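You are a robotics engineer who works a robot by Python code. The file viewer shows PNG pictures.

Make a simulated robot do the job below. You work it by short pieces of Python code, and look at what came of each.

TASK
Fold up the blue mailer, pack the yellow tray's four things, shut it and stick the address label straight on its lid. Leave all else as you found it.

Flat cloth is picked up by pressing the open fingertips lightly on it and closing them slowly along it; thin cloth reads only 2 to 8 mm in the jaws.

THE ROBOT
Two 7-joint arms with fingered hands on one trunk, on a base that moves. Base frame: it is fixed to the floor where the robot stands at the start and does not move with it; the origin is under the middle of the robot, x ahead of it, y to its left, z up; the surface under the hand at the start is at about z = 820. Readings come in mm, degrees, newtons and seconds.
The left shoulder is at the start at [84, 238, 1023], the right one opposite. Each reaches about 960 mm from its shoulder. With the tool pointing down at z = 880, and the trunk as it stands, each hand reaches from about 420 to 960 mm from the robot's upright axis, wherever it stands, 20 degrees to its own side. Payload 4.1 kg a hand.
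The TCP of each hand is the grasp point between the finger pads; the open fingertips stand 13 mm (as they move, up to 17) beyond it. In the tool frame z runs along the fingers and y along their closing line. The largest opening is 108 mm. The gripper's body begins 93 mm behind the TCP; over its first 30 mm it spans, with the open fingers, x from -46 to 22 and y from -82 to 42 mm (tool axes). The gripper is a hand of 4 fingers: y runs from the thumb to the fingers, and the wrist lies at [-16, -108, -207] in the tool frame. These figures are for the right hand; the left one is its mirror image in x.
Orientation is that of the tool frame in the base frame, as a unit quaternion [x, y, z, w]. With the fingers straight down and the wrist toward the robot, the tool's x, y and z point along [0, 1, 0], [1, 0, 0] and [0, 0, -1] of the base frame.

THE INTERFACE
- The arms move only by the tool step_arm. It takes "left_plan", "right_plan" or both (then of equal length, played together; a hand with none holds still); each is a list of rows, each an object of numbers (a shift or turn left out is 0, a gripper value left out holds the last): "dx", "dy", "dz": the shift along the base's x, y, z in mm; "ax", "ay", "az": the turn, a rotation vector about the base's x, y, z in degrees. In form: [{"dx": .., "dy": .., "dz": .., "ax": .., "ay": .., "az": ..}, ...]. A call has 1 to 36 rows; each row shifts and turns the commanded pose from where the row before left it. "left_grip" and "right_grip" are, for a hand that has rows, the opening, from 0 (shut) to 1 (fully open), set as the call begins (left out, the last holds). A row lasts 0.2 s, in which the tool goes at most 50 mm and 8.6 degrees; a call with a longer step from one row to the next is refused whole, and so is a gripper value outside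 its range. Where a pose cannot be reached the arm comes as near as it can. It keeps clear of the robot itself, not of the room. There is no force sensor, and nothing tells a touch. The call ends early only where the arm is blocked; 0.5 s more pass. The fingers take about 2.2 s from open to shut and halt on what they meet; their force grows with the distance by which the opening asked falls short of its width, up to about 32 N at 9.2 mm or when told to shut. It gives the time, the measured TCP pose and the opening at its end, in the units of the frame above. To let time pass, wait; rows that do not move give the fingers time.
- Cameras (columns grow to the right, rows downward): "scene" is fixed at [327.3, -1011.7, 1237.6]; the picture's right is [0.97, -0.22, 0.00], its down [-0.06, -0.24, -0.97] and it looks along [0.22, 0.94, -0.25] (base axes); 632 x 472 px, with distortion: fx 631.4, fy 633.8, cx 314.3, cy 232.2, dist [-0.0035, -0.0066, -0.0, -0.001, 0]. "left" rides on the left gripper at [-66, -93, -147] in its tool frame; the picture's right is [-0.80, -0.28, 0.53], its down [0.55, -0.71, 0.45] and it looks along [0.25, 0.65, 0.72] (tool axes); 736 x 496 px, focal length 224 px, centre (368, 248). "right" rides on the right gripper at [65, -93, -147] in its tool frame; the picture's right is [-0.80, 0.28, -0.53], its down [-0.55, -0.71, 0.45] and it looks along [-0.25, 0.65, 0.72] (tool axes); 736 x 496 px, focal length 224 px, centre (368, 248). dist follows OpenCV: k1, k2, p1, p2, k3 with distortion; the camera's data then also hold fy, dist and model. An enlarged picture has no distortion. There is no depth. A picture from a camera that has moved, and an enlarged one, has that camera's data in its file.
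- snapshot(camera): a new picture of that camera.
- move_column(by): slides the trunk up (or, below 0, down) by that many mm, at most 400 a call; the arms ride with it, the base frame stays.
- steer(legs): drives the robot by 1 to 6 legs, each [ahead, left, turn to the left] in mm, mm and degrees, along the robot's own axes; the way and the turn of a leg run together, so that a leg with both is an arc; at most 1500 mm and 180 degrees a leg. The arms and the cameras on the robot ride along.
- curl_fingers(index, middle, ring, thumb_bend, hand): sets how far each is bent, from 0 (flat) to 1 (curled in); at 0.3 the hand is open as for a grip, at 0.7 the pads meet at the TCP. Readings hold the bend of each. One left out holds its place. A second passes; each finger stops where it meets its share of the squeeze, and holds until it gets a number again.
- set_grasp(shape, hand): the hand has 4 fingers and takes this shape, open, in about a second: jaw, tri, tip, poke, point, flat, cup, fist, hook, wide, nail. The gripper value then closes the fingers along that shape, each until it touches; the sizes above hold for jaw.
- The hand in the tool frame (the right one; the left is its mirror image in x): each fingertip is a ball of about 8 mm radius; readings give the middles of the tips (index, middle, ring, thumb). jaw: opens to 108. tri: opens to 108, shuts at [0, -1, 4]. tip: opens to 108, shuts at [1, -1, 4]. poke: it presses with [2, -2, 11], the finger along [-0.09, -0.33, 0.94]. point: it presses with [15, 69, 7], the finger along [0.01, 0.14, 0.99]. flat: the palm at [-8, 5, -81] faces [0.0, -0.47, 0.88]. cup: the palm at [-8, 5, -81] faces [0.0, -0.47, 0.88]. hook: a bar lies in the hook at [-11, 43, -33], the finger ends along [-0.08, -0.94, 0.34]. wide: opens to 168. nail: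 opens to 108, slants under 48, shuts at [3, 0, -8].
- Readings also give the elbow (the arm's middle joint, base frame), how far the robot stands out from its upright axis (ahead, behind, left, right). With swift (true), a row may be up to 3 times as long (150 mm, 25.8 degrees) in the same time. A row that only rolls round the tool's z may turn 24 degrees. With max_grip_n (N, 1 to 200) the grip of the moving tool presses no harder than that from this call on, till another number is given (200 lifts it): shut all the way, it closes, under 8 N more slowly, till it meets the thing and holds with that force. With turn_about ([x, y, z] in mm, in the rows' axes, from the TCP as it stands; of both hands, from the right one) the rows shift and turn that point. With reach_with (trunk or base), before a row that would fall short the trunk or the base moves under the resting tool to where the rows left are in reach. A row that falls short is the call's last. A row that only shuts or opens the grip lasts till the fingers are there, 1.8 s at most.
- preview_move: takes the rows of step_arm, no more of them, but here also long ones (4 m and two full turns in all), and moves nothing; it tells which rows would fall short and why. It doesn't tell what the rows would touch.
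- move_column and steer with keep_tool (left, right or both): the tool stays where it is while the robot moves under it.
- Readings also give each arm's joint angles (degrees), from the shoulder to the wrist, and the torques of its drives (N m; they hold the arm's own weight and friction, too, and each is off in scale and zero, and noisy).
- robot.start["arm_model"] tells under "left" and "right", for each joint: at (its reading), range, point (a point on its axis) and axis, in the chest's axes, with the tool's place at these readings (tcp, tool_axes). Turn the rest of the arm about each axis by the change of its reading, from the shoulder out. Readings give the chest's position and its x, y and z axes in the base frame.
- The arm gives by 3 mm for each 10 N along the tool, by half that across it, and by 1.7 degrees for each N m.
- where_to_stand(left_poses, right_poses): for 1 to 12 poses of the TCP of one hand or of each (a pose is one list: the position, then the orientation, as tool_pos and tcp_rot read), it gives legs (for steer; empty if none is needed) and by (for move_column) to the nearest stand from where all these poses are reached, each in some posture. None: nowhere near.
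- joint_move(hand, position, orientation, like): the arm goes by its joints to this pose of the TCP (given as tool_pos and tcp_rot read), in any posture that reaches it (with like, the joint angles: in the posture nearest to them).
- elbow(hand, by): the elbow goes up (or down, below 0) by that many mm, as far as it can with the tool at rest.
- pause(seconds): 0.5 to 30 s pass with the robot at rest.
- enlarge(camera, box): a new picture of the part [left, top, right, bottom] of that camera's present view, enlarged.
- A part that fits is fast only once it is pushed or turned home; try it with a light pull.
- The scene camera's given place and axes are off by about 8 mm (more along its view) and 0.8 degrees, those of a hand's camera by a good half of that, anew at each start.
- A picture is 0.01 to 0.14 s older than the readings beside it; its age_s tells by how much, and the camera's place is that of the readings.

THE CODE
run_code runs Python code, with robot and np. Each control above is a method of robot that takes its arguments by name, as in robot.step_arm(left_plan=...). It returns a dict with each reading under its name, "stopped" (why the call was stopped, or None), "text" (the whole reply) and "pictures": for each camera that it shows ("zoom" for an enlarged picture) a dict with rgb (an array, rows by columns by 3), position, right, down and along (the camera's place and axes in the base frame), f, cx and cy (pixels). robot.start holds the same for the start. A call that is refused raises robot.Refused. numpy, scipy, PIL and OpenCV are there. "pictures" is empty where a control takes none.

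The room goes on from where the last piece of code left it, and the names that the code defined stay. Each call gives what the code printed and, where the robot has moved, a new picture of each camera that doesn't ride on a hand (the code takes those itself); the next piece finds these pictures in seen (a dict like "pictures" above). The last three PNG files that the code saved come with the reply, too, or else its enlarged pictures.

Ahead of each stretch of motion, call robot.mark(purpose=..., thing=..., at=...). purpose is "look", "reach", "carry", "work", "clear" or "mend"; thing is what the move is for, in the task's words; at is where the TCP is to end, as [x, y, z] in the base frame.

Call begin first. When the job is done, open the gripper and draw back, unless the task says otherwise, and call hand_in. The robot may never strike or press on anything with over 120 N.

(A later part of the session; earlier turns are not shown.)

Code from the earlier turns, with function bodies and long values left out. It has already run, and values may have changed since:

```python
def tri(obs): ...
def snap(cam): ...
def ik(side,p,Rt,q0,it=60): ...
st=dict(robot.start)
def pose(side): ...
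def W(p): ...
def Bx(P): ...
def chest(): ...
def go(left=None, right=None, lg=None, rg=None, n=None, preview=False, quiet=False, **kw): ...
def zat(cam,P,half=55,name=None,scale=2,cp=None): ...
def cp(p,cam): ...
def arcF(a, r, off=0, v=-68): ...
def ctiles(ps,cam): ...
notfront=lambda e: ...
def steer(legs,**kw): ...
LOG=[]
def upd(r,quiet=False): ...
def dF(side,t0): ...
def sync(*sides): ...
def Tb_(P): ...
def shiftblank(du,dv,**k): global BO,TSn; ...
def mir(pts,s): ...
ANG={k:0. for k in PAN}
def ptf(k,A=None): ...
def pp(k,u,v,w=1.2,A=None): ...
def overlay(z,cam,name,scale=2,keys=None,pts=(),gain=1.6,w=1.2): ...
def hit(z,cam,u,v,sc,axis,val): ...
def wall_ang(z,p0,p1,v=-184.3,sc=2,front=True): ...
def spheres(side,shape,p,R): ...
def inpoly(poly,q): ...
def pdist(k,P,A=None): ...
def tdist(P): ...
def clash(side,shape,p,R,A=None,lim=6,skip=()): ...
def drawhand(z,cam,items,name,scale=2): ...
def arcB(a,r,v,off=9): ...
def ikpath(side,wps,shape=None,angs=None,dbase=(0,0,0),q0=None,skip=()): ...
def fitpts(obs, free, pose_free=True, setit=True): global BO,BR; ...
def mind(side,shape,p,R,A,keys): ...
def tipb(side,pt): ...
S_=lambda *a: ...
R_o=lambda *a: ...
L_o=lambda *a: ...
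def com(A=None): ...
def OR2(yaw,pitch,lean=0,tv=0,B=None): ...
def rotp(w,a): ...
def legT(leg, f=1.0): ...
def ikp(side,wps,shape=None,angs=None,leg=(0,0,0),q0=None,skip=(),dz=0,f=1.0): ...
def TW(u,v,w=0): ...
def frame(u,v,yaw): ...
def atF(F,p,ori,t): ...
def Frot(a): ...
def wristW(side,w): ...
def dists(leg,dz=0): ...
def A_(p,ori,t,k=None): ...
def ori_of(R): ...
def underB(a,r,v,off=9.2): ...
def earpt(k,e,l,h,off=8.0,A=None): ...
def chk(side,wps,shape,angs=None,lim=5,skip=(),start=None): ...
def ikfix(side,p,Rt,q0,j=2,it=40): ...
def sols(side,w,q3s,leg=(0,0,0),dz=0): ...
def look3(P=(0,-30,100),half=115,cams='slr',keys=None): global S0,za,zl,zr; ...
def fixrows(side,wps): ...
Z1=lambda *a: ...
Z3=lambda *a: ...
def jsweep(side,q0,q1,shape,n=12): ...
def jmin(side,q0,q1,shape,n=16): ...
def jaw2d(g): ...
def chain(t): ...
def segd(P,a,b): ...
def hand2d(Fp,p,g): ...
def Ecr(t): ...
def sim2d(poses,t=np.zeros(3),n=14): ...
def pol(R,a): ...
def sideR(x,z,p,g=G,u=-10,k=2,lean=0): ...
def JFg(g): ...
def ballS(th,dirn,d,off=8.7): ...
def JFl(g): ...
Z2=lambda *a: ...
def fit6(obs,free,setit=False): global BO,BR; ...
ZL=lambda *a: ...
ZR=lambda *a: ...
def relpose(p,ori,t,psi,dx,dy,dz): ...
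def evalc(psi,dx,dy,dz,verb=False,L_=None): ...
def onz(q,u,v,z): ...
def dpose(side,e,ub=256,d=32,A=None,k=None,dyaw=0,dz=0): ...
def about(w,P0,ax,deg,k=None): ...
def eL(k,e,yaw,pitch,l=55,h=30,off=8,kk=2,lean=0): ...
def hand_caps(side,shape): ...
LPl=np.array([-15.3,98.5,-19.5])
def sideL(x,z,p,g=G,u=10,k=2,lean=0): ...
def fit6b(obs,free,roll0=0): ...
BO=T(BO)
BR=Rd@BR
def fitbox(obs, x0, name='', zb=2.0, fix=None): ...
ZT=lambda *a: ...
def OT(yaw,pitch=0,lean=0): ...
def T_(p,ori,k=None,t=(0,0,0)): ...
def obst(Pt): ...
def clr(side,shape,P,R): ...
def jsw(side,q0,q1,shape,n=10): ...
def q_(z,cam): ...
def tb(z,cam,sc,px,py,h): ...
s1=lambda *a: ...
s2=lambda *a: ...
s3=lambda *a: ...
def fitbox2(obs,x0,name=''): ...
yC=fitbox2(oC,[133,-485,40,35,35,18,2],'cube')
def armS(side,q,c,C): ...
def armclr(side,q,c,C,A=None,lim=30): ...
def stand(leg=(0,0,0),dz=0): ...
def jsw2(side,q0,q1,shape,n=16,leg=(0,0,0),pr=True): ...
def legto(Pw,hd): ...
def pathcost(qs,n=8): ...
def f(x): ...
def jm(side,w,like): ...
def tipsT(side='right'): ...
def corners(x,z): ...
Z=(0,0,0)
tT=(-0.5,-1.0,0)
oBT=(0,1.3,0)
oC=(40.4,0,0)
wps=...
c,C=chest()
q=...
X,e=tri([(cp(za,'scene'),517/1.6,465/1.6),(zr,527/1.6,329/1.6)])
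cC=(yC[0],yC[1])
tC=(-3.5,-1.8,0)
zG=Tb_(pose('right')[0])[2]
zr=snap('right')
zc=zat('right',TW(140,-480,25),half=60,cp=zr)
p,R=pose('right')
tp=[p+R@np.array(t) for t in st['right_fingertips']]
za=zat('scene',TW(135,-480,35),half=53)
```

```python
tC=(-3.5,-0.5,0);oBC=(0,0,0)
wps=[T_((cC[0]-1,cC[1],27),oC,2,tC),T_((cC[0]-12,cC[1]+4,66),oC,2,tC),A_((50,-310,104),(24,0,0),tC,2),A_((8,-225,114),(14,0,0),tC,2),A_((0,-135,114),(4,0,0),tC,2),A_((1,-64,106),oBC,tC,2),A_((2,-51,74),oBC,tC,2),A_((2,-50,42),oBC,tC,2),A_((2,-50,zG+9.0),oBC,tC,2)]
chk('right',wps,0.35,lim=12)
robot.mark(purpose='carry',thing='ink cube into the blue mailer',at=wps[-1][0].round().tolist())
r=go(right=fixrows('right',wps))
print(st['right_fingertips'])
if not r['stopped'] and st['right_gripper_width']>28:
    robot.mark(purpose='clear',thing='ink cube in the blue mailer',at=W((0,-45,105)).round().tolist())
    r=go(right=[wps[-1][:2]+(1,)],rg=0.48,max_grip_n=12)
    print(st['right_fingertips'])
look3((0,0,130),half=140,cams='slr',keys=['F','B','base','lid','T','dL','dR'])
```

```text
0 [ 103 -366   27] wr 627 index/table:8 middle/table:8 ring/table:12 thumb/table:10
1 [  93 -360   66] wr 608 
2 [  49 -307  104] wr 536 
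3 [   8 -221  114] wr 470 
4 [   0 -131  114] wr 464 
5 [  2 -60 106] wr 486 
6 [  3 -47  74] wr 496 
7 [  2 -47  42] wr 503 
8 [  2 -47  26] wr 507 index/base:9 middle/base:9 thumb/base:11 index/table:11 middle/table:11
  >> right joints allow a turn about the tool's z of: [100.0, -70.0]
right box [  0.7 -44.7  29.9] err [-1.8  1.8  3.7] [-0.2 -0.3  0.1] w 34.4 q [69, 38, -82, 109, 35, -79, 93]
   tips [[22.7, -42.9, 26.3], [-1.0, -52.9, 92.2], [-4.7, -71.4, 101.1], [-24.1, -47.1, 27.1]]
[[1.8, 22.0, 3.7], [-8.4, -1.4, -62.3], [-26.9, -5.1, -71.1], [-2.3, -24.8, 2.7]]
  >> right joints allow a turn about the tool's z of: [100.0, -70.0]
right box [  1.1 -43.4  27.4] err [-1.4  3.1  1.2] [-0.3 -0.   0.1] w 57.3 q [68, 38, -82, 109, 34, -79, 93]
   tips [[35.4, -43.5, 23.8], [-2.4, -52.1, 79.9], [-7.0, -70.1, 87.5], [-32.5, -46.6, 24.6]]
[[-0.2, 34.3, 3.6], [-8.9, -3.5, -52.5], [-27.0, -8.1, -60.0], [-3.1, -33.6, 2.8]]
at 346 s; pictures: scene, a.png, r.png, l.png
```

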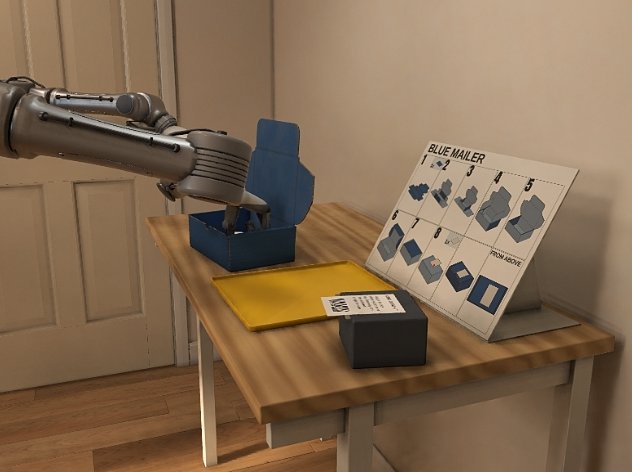

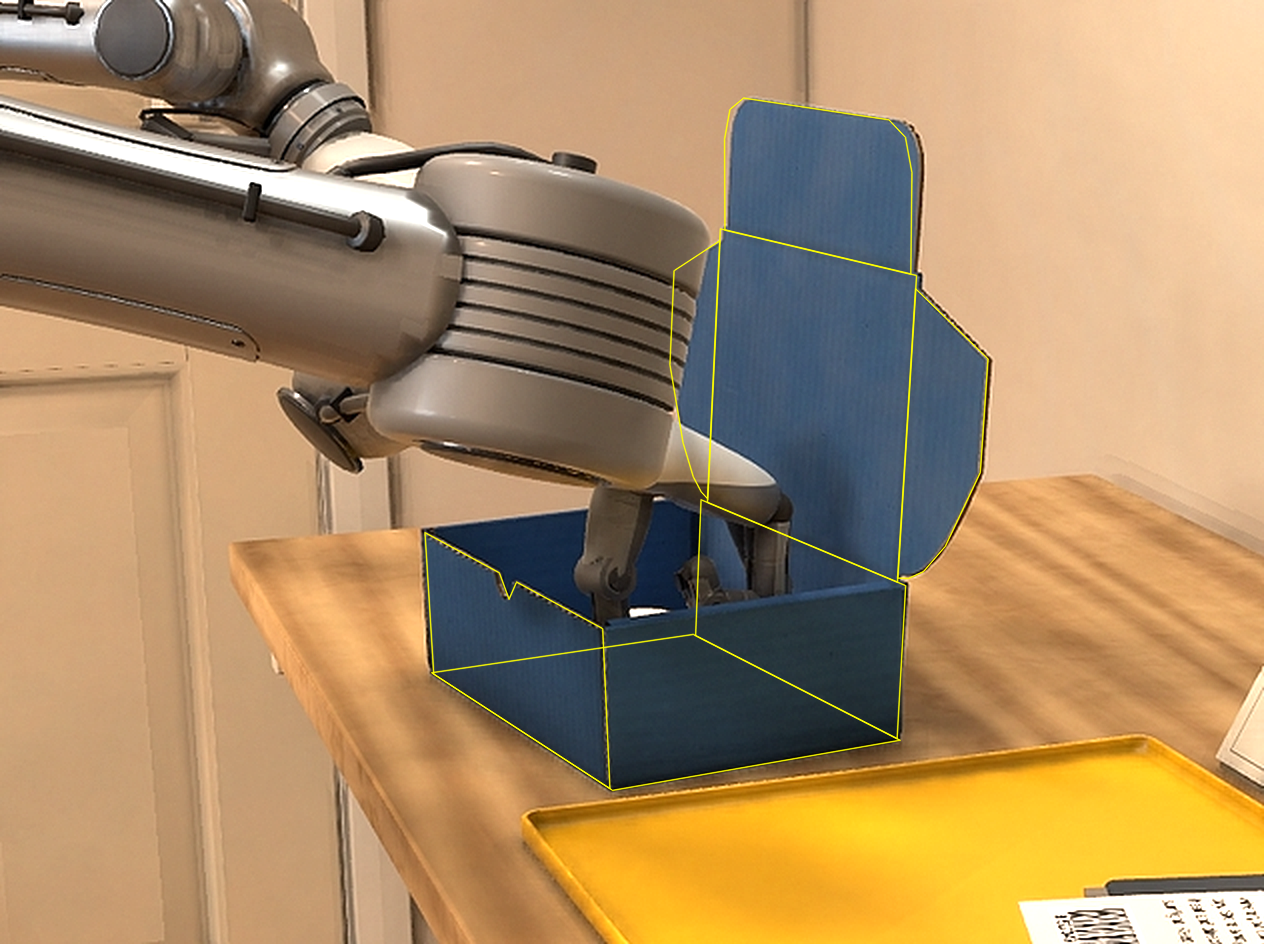

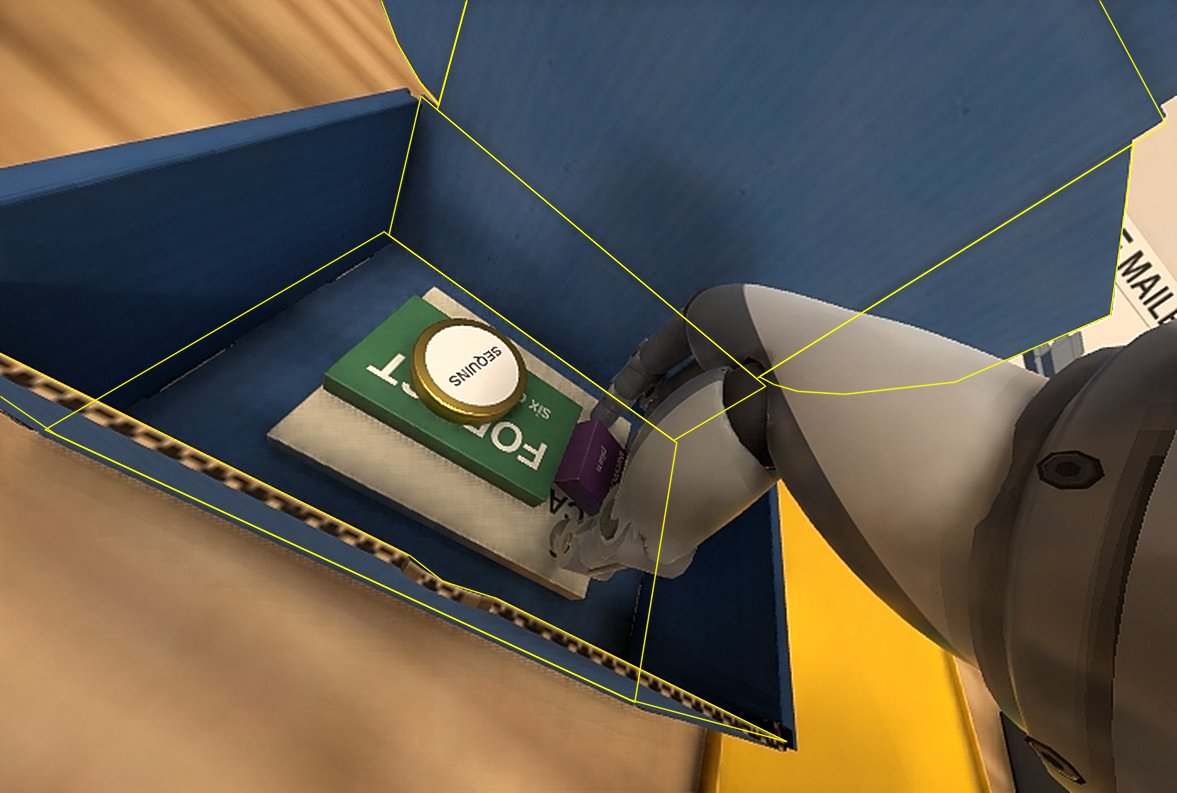

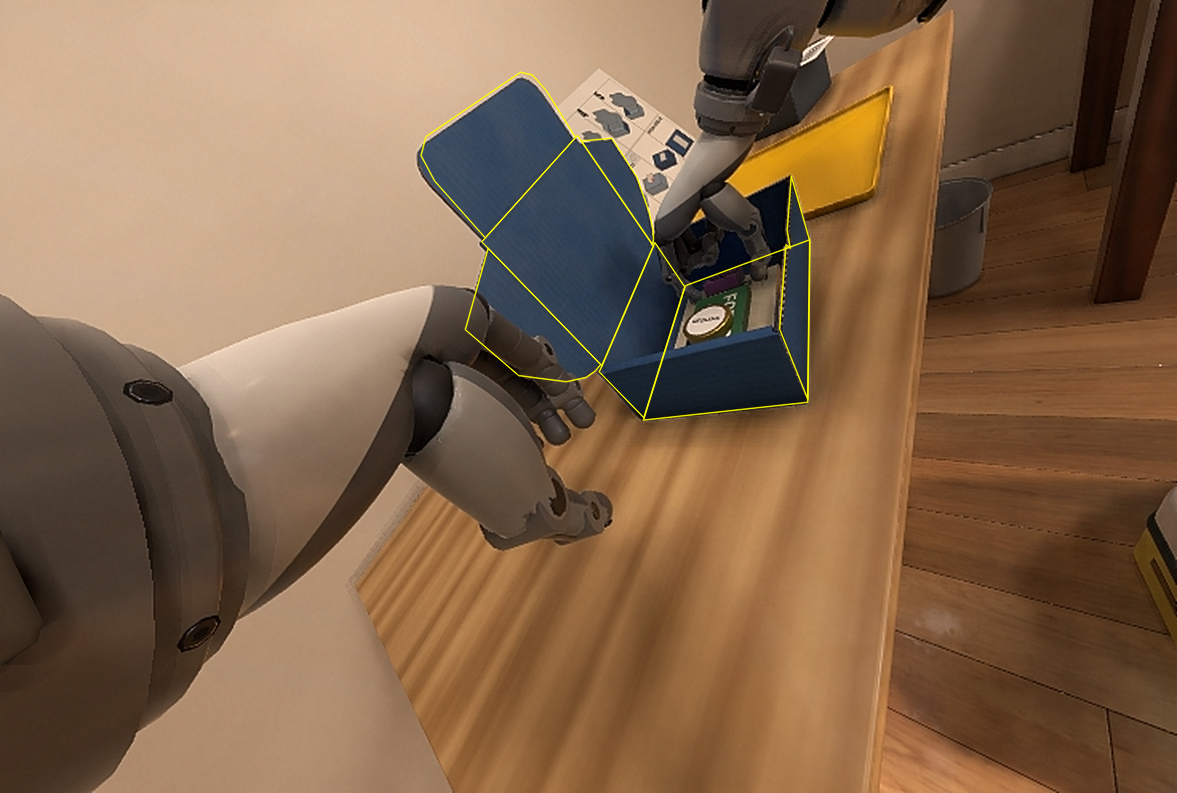

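```python
for c_ in hand_caps('right','flat'): print(c_[3],np.round(c_[0]),np.round(c_[1]),c_[2])
print(LPl)
flats=[(l['left_fingertips'] if l.get('left_shape')=='flat' else None, l['right_fingertips'] if l.get('right_shape')=='flat' else None) for l in LOG]
print([f[0] for f in flats if f[0]][:2]);print([f[1] for f in flats if f[1]][:2])
ANG['T']=1.0
def tpose(al,T,pitch,s=56,v=0,yaw=0,t=(0,0,3.5),k=None,off=0):
    A=dict(ANG);A.update(lid=al,T=T);return A_(pp('T',302+s,v,1.2-off,A),(yaw,pitch,0),t,k)
print(pp('lid',153,0).round(1),pp('T',302,0).round(1),pp('T',373,0).round(1),pp('T',373,0,0).round(1))
seq=[(0,1,18),(5,12,34),(10,30,52),(12,52,66),(10,76,76),(7,97,82),(5,113,86)]
wT=[tpose(*s_,v=-10) for s_ in seq];aT=[dict(lid=s_[0],T=s_[1]) for s_ in seq]
pre=[A_((2,-46,62),oBC,Z,2),A_((-4,-40,110),(0,3,0),Z,2),A_((-6,-25,200),(0,12,0),Z,2),A_((14,-14,290),(0,18,0),Z,3),A_((50,-10,326),(0,18,0),Z,2),A_((80,-10,318),(0,18,0),Z,1),wT[0]+(3,)]
chk('right',pre,0.5,lim=12)
chk('right',wT,0.02,angs=aT,lim=25,start=wT[0],skip=('T',))
c,C=chest();q=st['right_joint angles']
for w in pre+wT:
    q,e,mg=ik('right',C.T@(w[0]-c),C.T@w[1],q);print(Bx(w[0]).round(),q.round(),round(e),round(mg),armclr('right',q,c,C,lim=50))
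```

```text
palm [  6.  28. -96.] [  -2.  -50. -135.] 17
palm [-14.  28. -96.] [ -14.  -50. -135.] 17
palm [-33.  28. -96.] [ -26.  -50. -135.] 17
wrist [ -16.  -62. -148.] [ -16.  -75. -164.] 38
wrist [ -16.  -90. -184.] [ -16. -108. -207.] 48
cam [  10.  -75. -160.] [  62.  -93. -150.] 7
cam [  66.  -97. -152.] [  67.  -98. -153.] 17
index [  8.  38. -90.] [ 13. 103. -26.] 9
middle [-14.  38. -92.] [-12. 115. -20.] 9
ring [-35.  31. -82.] [-35. 105. -26.] 9
thumb [   6.  -28. -102.] [ 10.  -2. -60.] 15
thumb [ 10.  -2. -60.] [ 12.  27. -42.] 10
thumb [ 12.  27. -42.] [ 14.  54. -30.] 9
[-15.3  98.5 -19.5]
[[[-12.9, 100.9, -22.3], [10.8, 108.2, -14.3], [34.5, 102.4, -22.3], [-14.5, 51.4, -28.3]]]
[[[13.1, 101.1, -24.5], [-11.9, 105.6, -12.7], [-34.8, 95.5, -17.0], [14.4, 51.4, -29.0]], [[13.1, 103.4, -25.8], [-12.0, 115.3, -20.1], [-34.8, 105.2, -26.1], [13.9, 53.8, -29.9]]]
[81.6  0.  77.7] [ 92.9   0.  226.3] [ 97.    0.  297.2] [ 98.2   0.  297.1]
0 [  2 -46  62] wr 499 
1 [ -4 -40 110] wr 479 
2 [ -6 -25 200] wr 452 
3 [ 14 -14 290] wr 466 
4 [ 50 -10 326] wr 506 
5 [ 80 -10 318] wr 531 
6 [ 94 -10 286] wr 538 
0 [ 94 -10 286] wr 538 
1 [ 64 -10 284] wr 471 
2 [ 30 -10 273] wr 423 
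3 [  9 -10 255] wr 420 
4 [  7 -10 234] wr 445 
5 [ 15 -10 217] wr 476 
6 [ 24 -10 204] wr 501 
[  2. -46.  62.] [ 67.  38. -75. 110.  37. -84.  88.] 0 31 
[ -4. -40. 110.] [ 72.  40. -76. 115.  38. -86.  92.] 0 29 
[ -6. -25. 200.] [ 82.  42. -77. 120.  38. -90.  97.] 0 24 
[ 14. -14. 290.] [ 92.  43. -77. 118.  43. -89.  96.] 0 26 
[ 50. -10. 326.] [ 95.  42. -75. 110.  46. -86.  91.] 0 29 
[ 80. -10. 318.] [ 93.  40. -74. 104.  44. -84.  87.] 0 31 
[ 94. -10. 286.] [ 88.  38. -72. 101.  39. -83.  85.] 0 32 
[ 94. -10. 286.] [ 88.  38. -72. 101.  39. -83.  85.] 0 32 
[ 64. -10. 284.] [ 72.  32. -63. 111.  10. -92.  81.] 0 23 
[ 30. -10. 273.] [ 45.  12. -45. 112. -32. -81.  56.] 0 32 
[  9. -10. 255.] [ 34.   9. -44. 109. -55. -64.  62.] 0 32 
[  7. -10. 234.] [ 30.  12. -46. 102. -72. -57.  80.] 0 35 
[ 15. -10. 217.] [ 31.  15. -49.  96. -82. -58.  94.] 0 38 fore/table:34
[ 24. -10. 204.] [ 34.  18. -52.  91. -87. -61. 103.] 0 41 wrist/F:34 fore/tray:36 fore/table:12
at 346 s; pictures: none, as the robot has not moved
```

```python
c,C=chest()
for al,T,pt in[(5,113,86),(2,110,80),(1,109,75)]:
    w=tpose(al,T,pt,v=-10);print(al,T,pt,'wrist',Bx(wristW('right',w)).round(),'table',Tb_(wristW('right',w)).round(),clash('right',0.02,*w,dict(ANG,lid=al,T=T),lim=50,skip=('T',)))
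    for s in sols('right',w,[-90,-75,-60,-45]):
        if s[0][5]<0: print('    ',s,armclr('right',s[0],c,C,lim=70))
seq=[(0,1,18),(5,12,33),(9,30,49),(10,52,61),(7,76,70),(4,96,75),(2,110,78)]
wT=[tpose(*s_,v=-10) for s_ in seq]
r=go(right=fixrows('right',pre+wT[1:]),preview=True)
```

```text
5 113 86 wrist [-190.  -26.  111.] table [-216. -197.  111.] index/lid:41 middle/lid:41 ring/lid:45 thumb/lid:44
     ([61, 29, -90, 93, -60, -95, 113], 20, [-202, -519, 194]) wrist/base:59 wrist/F:37 cam/eFL:69 cam/SL:70 cam/sL:68 cam/IL:68 fore/eFR:49 fore/SR:48 fore/sR:51 fore/IR:51 fore/tray:43 wrist/table:19
     ([50, 27, -75, 92, -70, -83, 107], 32, [-238, -528, 134]) wrist/base:56 wrist/F:34 cam/eFL:70 cam/sL:68 cam/IL:68 fore/eFR:53 fore/SR:53 fore/sR:55 fore/IR:55 fore/tray:32 wrist/table:17
     ([39, 22, -60, 91, -81, -69, 104], 45, [-286, -520, 77]) wrist/base:53 wrist/F:34 cam/eFL:69 cam/SL:70 cam/sL:68 cam/IL:68 fore/eFR:59 fore/SR:59 wrist/sR:60 wrist/IR:60 fore/tray:30 wrist/table:13
     ([29, 14, -45, 90, -93, -54, 103], 37, [-343, -493, 29]) wrist/base:50 wrist/F:33 cam/eFL:67 cam/SL:68 cam/sL:66 cam/IL:66 wrist/eFR:59 wrist/SR:59 wrist/sR:60 wrist/IR:59 fore/tray:40 fore/table:5
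2 110 80 wrist [-193.  -26.  139.] table [-219. -198.  139.] index/lid:41 middle/lid:41 ring/lid:45 thumb/lid:45
     ([63, 31, -90, 97, -52, -94, 110], 21, [-195, -522, 210]) wrist/F:41 fore/eFR:54 fore/SR:53 fore/sR:56 fore/IR:56 fore/tray:61 wrist/table:42
     ([52, 28, -75, 96, -62, -82, 103], 33, [-231, -530, 145]) wrist/F:41 fore/eFR:59 fore/SR:58 fore/sR:61 fore/IR:61 fore/tray:52 wrist/table:44
     ([41, 22, -60, 95, -72, -69, 97], 45, [-279, -519, 84]) wrist/F:41 fore/eFR:67 fore/SR:67 fore/sR:68 fore/IR:68 fore/tray:48 elbow/table:33
     ([30, 13, -45, 94, -83, -54, 93], 36, [-339, -487, 31]) wrist/F:42 fore/tray:57 fore/table:29
1 109 75 wrist [-196.  -26.  161.] table [-222. -198.  161.] index/lid:41 middle/lid:41 ring/lid:45 thumb/lid:46
     ([65, 32, -90, 101, -46, -94, 109], 21, [-191, -525, 222]) wrist/F:55 fore/eFR:69 fore/SR:67 wrist/table:65
     ([53, 29, -75, 99, -55, -83, 100], 32, [-226, -531, 154]) wrist/F:50 fore/eFR:66 fore/SR:65 fore/sR:68 fore/IR:68 fore/tray:65 wrist/table:59
     ([41, 22, -60, 98, -64, -70, 92], 45, [-274, -518, 88]) wrist/F:54 elbow/tray:57 elbow/table:38
     ([31, 12, -45, 97, -74, -55, 85], 35, [-338, -481, 32]) wrist/F:54 fore/table:46
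every row is in reach
right fingertips at the last pose, as now bent (base frame): [[506.0, 395.0, 1063.0], [450.0, 366.0, 1037.0], [447.0, 346.0, 1035.0], [493.0, 387.0, 996.0]]
at 346 s; pictures: scene
```

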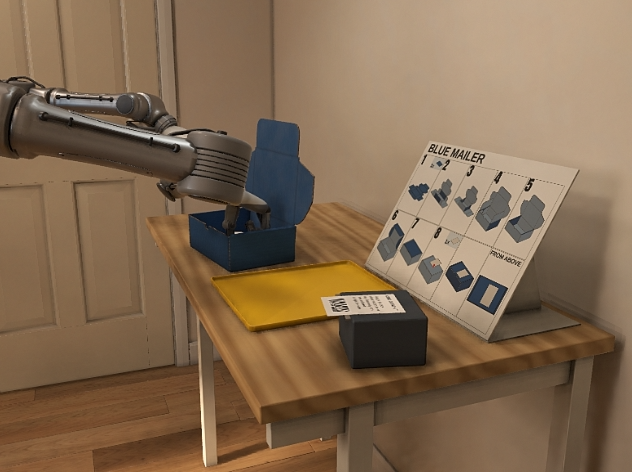

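```python
robot.mark(purpose='reach',thing="tuck flap of the blue mailer's lid",at=wT[0][0].round().tolist())
pre=[A_((2,-46,62),oBC,Z,2),A_((-2,-40,110),(0,3,0),Z,2),A_((2,-27,200),(0,11,0),Z,2),A_((22,-15,285),(0,18,0),Z,2),A_((50,-10,320),(0,18,0),Z,1),A_((78,-10,318),(0,18,0),Z,2),wT[0]+(3,)]
chk('right',pre,0.52,lim=12)
r=go(right=fixrows('right',pre))
look3((60,0,220),half=90,cams='slr',keys=['lid','T','dL','dR','B'])
```

```text
0 [  2 -46  62] wr 499 
1 [ -2 -40 110] wr 480 
2 [  2 -27 200] wr 461 
3 [ 22 -15 285] wr 471 
4 [ 50 -10 320] wr 505 
5 [ 78 -10 318] wr 529 
6 [ 94 -10 286] wr 538 
  >> right joints allow a turn about the tool's z of: [120.0, -150.0]
right box [ 93.6 -10.4 286. ] err [ 0.  -0.4  0.4] [ 0.   0.4 -0.1] w 52.2 q [89, 39, -73, 103, 40, -83, 86]
   tips [[125.8, -10.1, 292.4], [74.2, -20.2, 333.9], [67.6, -37.4, 340.7], [62.4, -13.5, 273.1]]
at 350 s; pictures: scene, a.png, r.png, l.png
```

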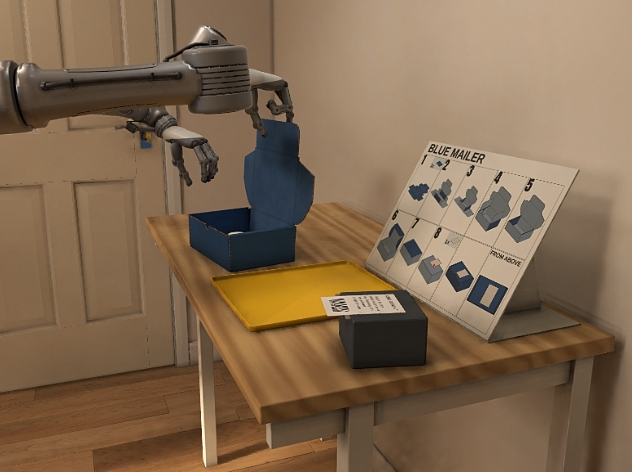

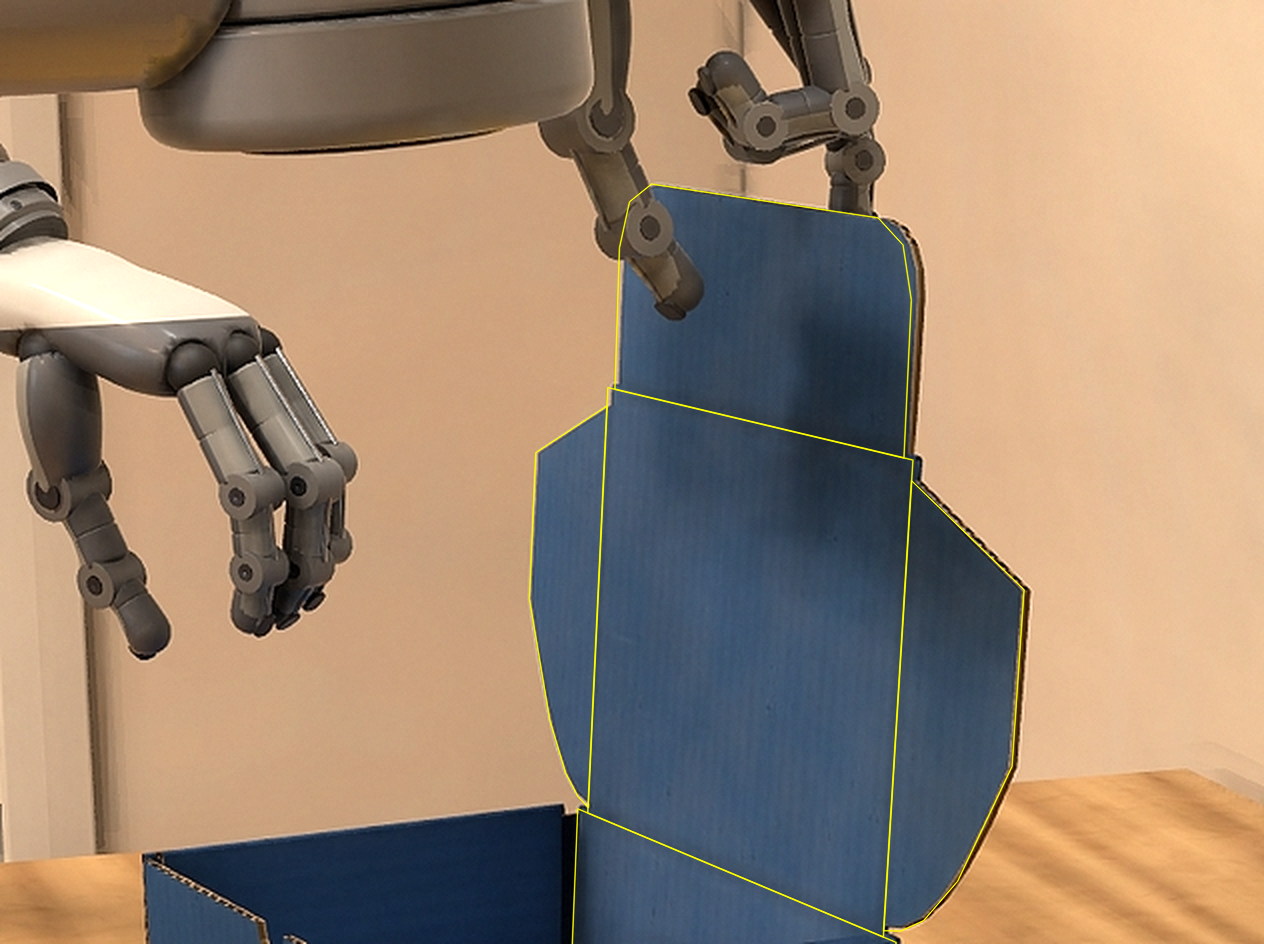

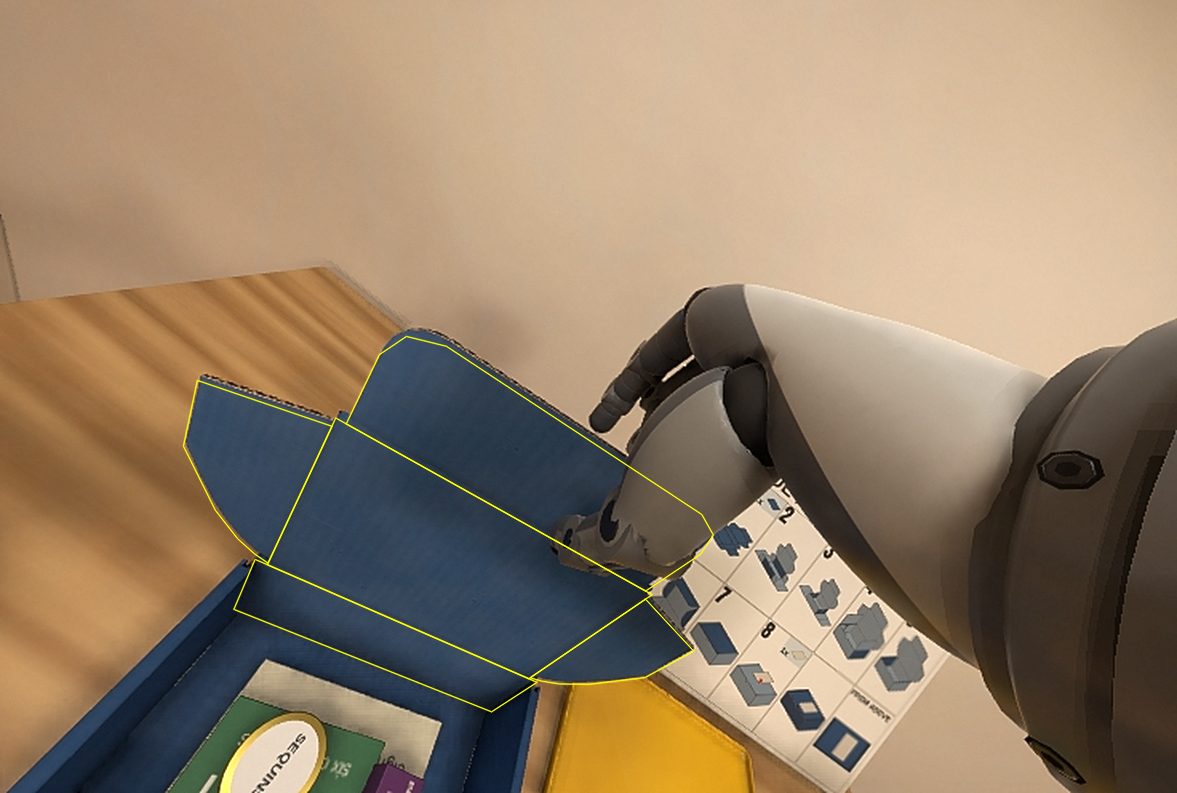

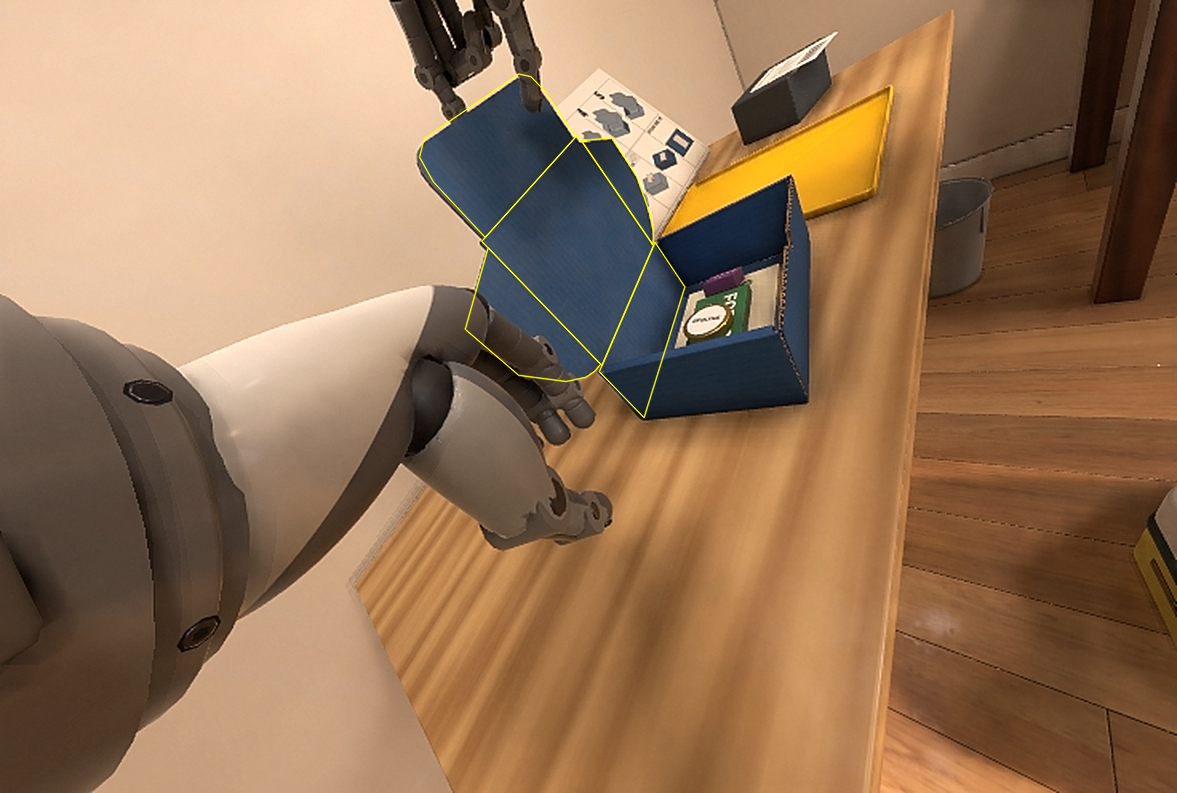

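```python
robot.mark(purpose='work',thing="fold the tuck flap of the blue mailer",at=wT[-1][0].round().tolist())
r=go(right=[wT[0]+(1,)],rg=0.0,max_grip_n=14)
print(st['right_fingertips'])
r=go(right=fixrows('right',[w+(3,) for w in wT[1:4]]))
A_old=dict(ANG);ANG.update(lid=10,T=52)
look3((30,0,170),half=125,cams='sl',keys=['F','lid','T','dL','dR','B'])
```

```text
>> right joints allow a turn about the tool's z of: [120.0, -150.0]
right box [ 93.5 -10.6 285.7] err [-0.  -0.6  0.1] [0.2 0.3 0. ] w 0.1 q [89, 39, -73, 103, 40, -83, 86]
   tips [[98.1, -8.7, 283.4], [74.2, -20.2, 333.1], [67.0, -37.5, 341.2], [84.7, -9.7, 278.8]]
[[1.9, 3.7, 3.6], [-9.4, -4.0, -51.1], [-26.7, -8.4, -61.0], [0.9, -10.5, 3.9]]
  >> right joints allow a turn about the tool's z of: [90.0, -140.0]
right box [ 13.8 -10.3 259.6] err [-1.4 -0.3  2.4] [ 0.2 -0.2  0. ] w 0.1 q [77, 37, -93, 117, -22, -101, 107]
   tips [[21.6, -8.0, 261.8], [-42.9, -18.5, 287.4], [-51.4, -38.2, 288.9], [13.1, -8.7, 250.9]]
at 356 s; pictures: scene, a.png, l.png
```

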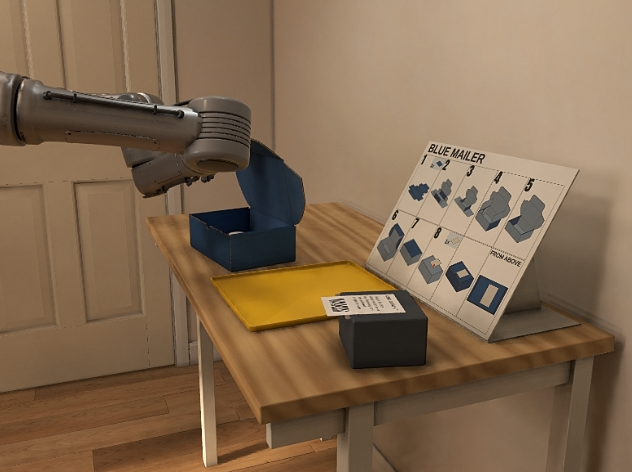

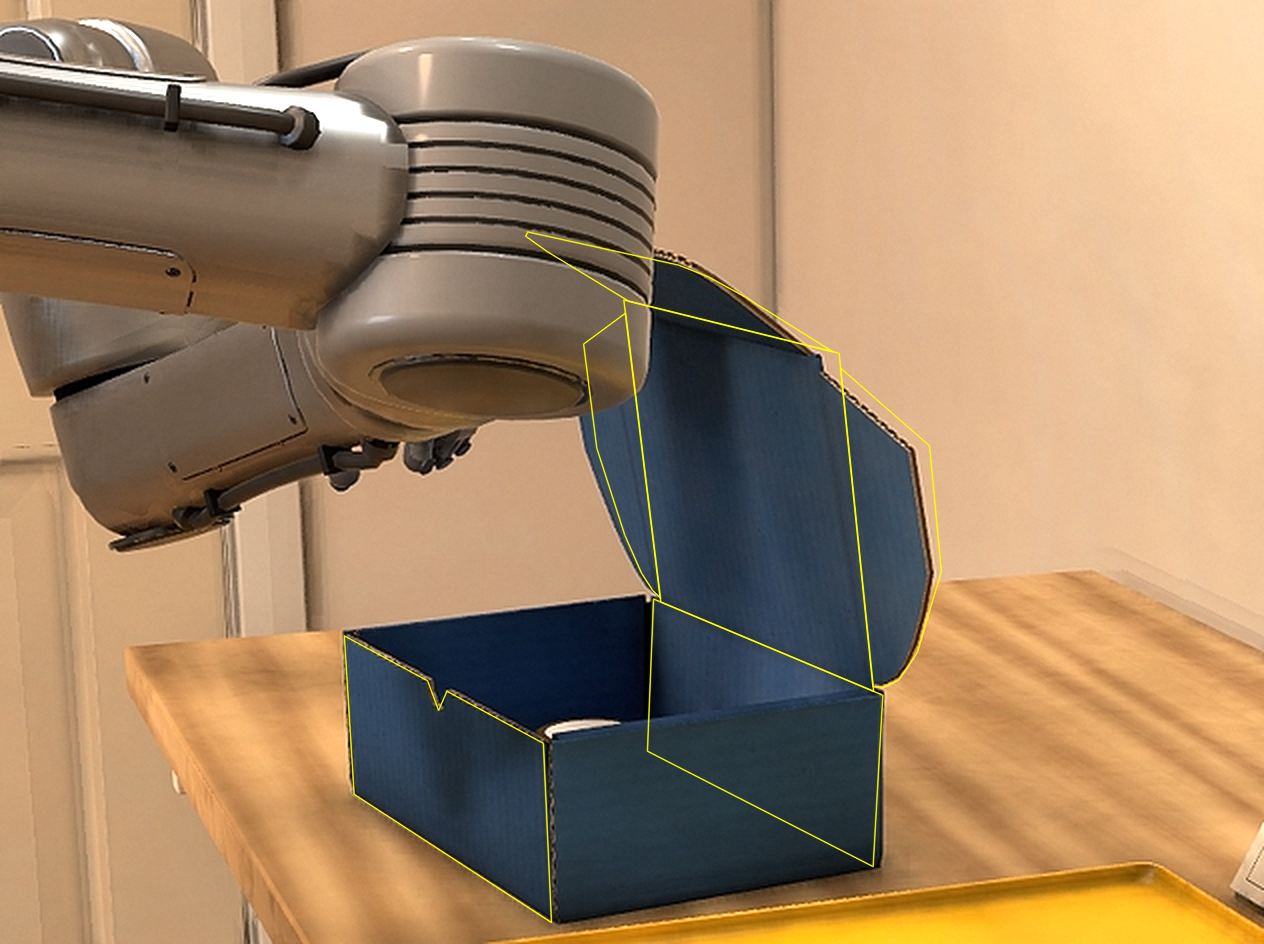

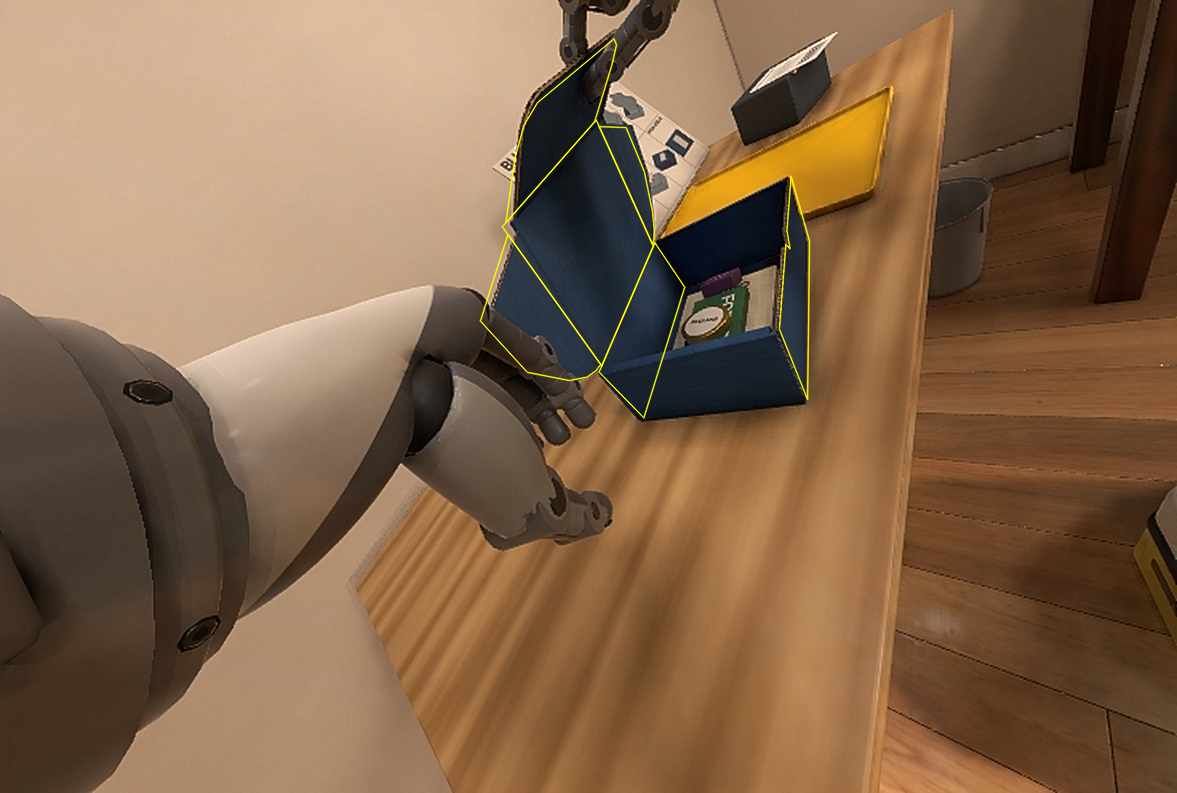

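```python
tP=(1.4,-3.4,3.7)
seq2=[(12,60,67),(10,79,73),(7,97,77),(5,111,79)]
wT2=[tpose(*s_,v=-8.5,s=52,t=tP) for s_ in seq2]
print([Bx(w[0]).round() for w in wT2])
c,C=chest();q=st['right_joint angles']
for w in wT2:
    q,e,mg=ik('right',C.T@(w[0]-c),C.T@w[1],q);print(q.round(),armclr('right',q,c,C,lim=50))
r=go(right=fixrows('right',[w+(2,) for w in wT2]))
ANG.update(lid=5,T=111)
look3((30,0,150),half=125,cams='sl',keys=['F','lid','T','dL','dR','B'])
```

```text
[array([ 10., -10., 249.]), array([ 11., -10., 235.]), array([ 20., -10., 222.]), array([ 28., -10., 211.])]
[ 35.  13. -48. 108. -55. -66.  68.] 
[ 31.  12. -45. 103. -68. -57.  76.] 
[ 31.  13. -46.  99. -75. -56.  86.] fore/table:49
[ 32.  15. -48.  95. -79. -57.  92.] wrist/F:46 fore/table:35
  >> right joints allow a turn about the tool's z of: [120.0, -190.0]
right box [ 25.5  -8.8 215.1] err [-2.1  1.1  3.9] [ 0.1 -0.7  0.4] w 0.1 q [69, 32, -97, 100, -48, -100, 113]
   tips [[32.2, -6.5, 219.7], [-37.0, -17.3, 223.4], [-45.4, -37.1, 222.2], [26.3, -7.0, 205.0]]
at 358 s; pictures: scene, a.png, l.png
```

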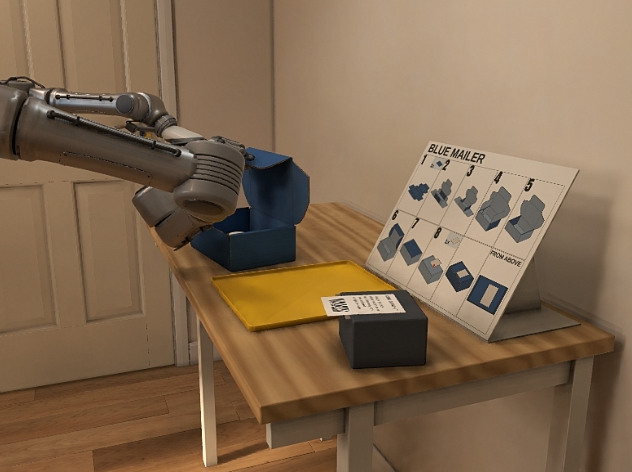

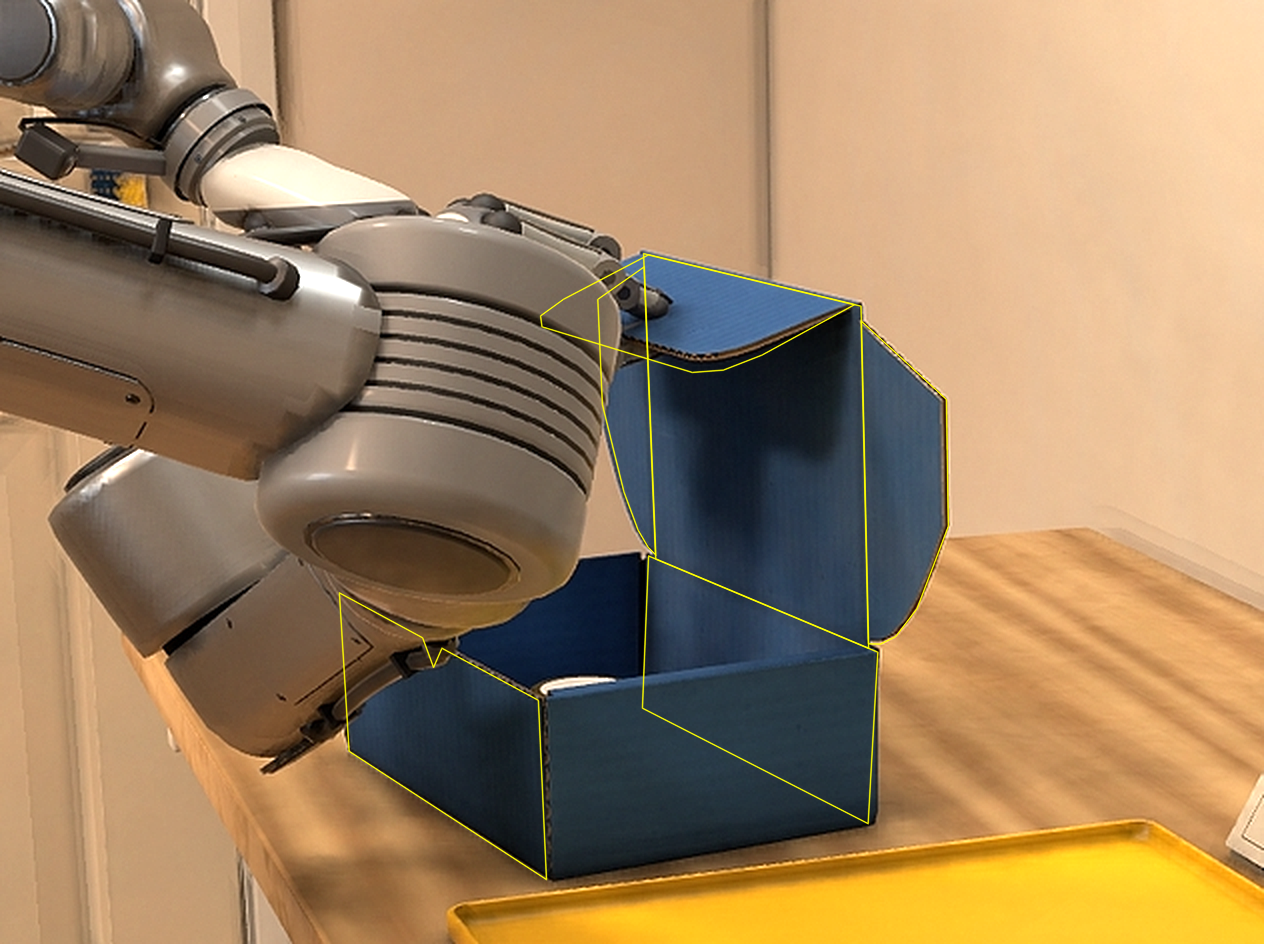

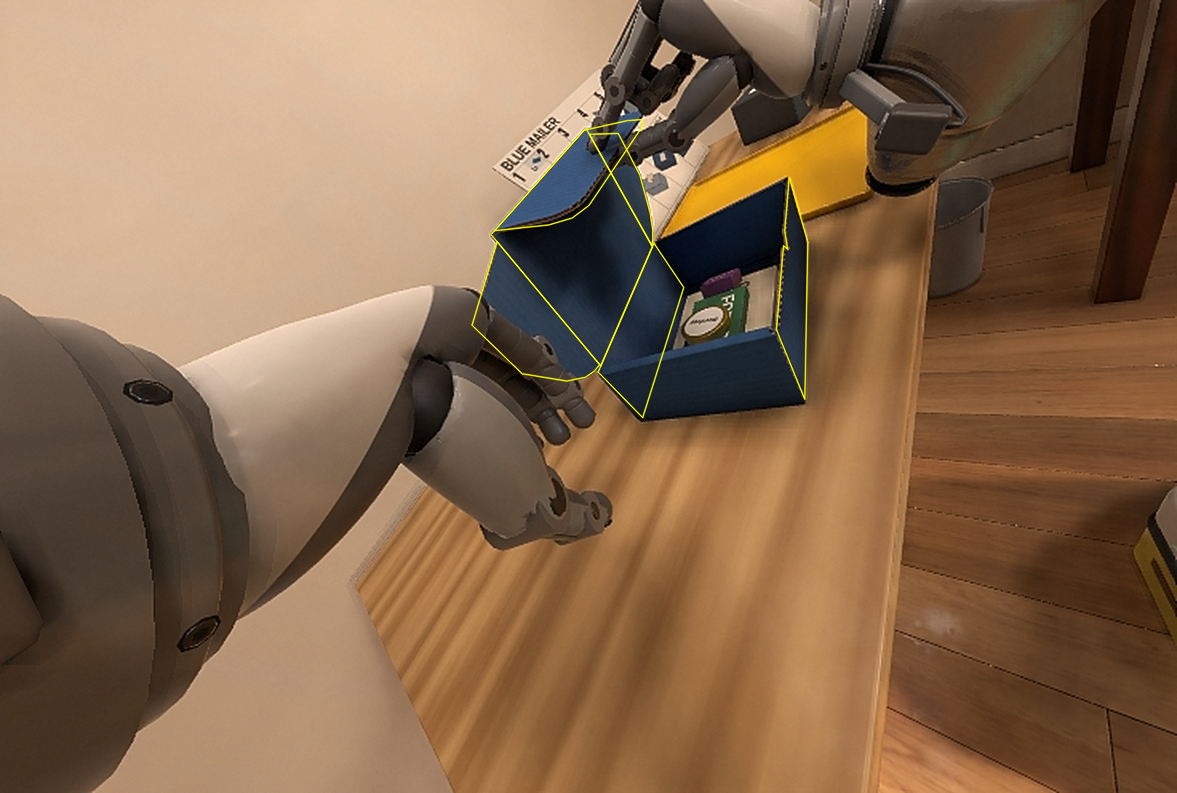

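```python
BO=BO+BR@np.array([1.5,0,0])
seq3=[(5,86,72),(3,64,60),(2,47,50)]
wT3=[tpose(*s_,v=-8.5,s=52,t=tP) for s_ in seq3]
robot.mark(purpose='clear',thing="tuck flap of the blue mailer",at=wT3[-1][0].round().tolist())
r=go(right=fixrows('right',[w+(2,) for w in wT3]))
r=go(right=[wT3[-1]+(1,)],rg=0.4,max_grip_n=20)
ANG.update(lid=0,T=44)
look3((30,0,170),half=125,cams='slr',keys=['F','lid','T','dL','dR','B'])
```

```text
>> right joints allow a turn about the tool's z of: [80.0, -220.0]
right box [ 47.9  -9.3 266.9] err [-1.3  0.6 -1.4] [0.  0.2 0.2] w 0.1 q [76, 37, -81, 115, -8, -92, 98]
   tips [[53.2, -8.3, 266.1], [-2.2, -17.5, 305.3], [-10.2, -37.2, 308.6], [43.5, -7.5, 257.7]]
  >> right joints allow a turn about the tool's z of: [80.0, -220.0]
right box [ 47.7  -9.2 267. ] err [-1.4  0.7 -1.3] [0.  0.  0.1] w 44.2 q [76, 37, -81, 115, -8, -92, 98]
   tips [[69.7, -9.8, 286.7], [5.3, -18.6, 298.0], [-2.0, -36.5, 300.0], [30.3, -11.4, 242.1]]
at 361 s; pictures: scene, a.png, r.png, l.png
```

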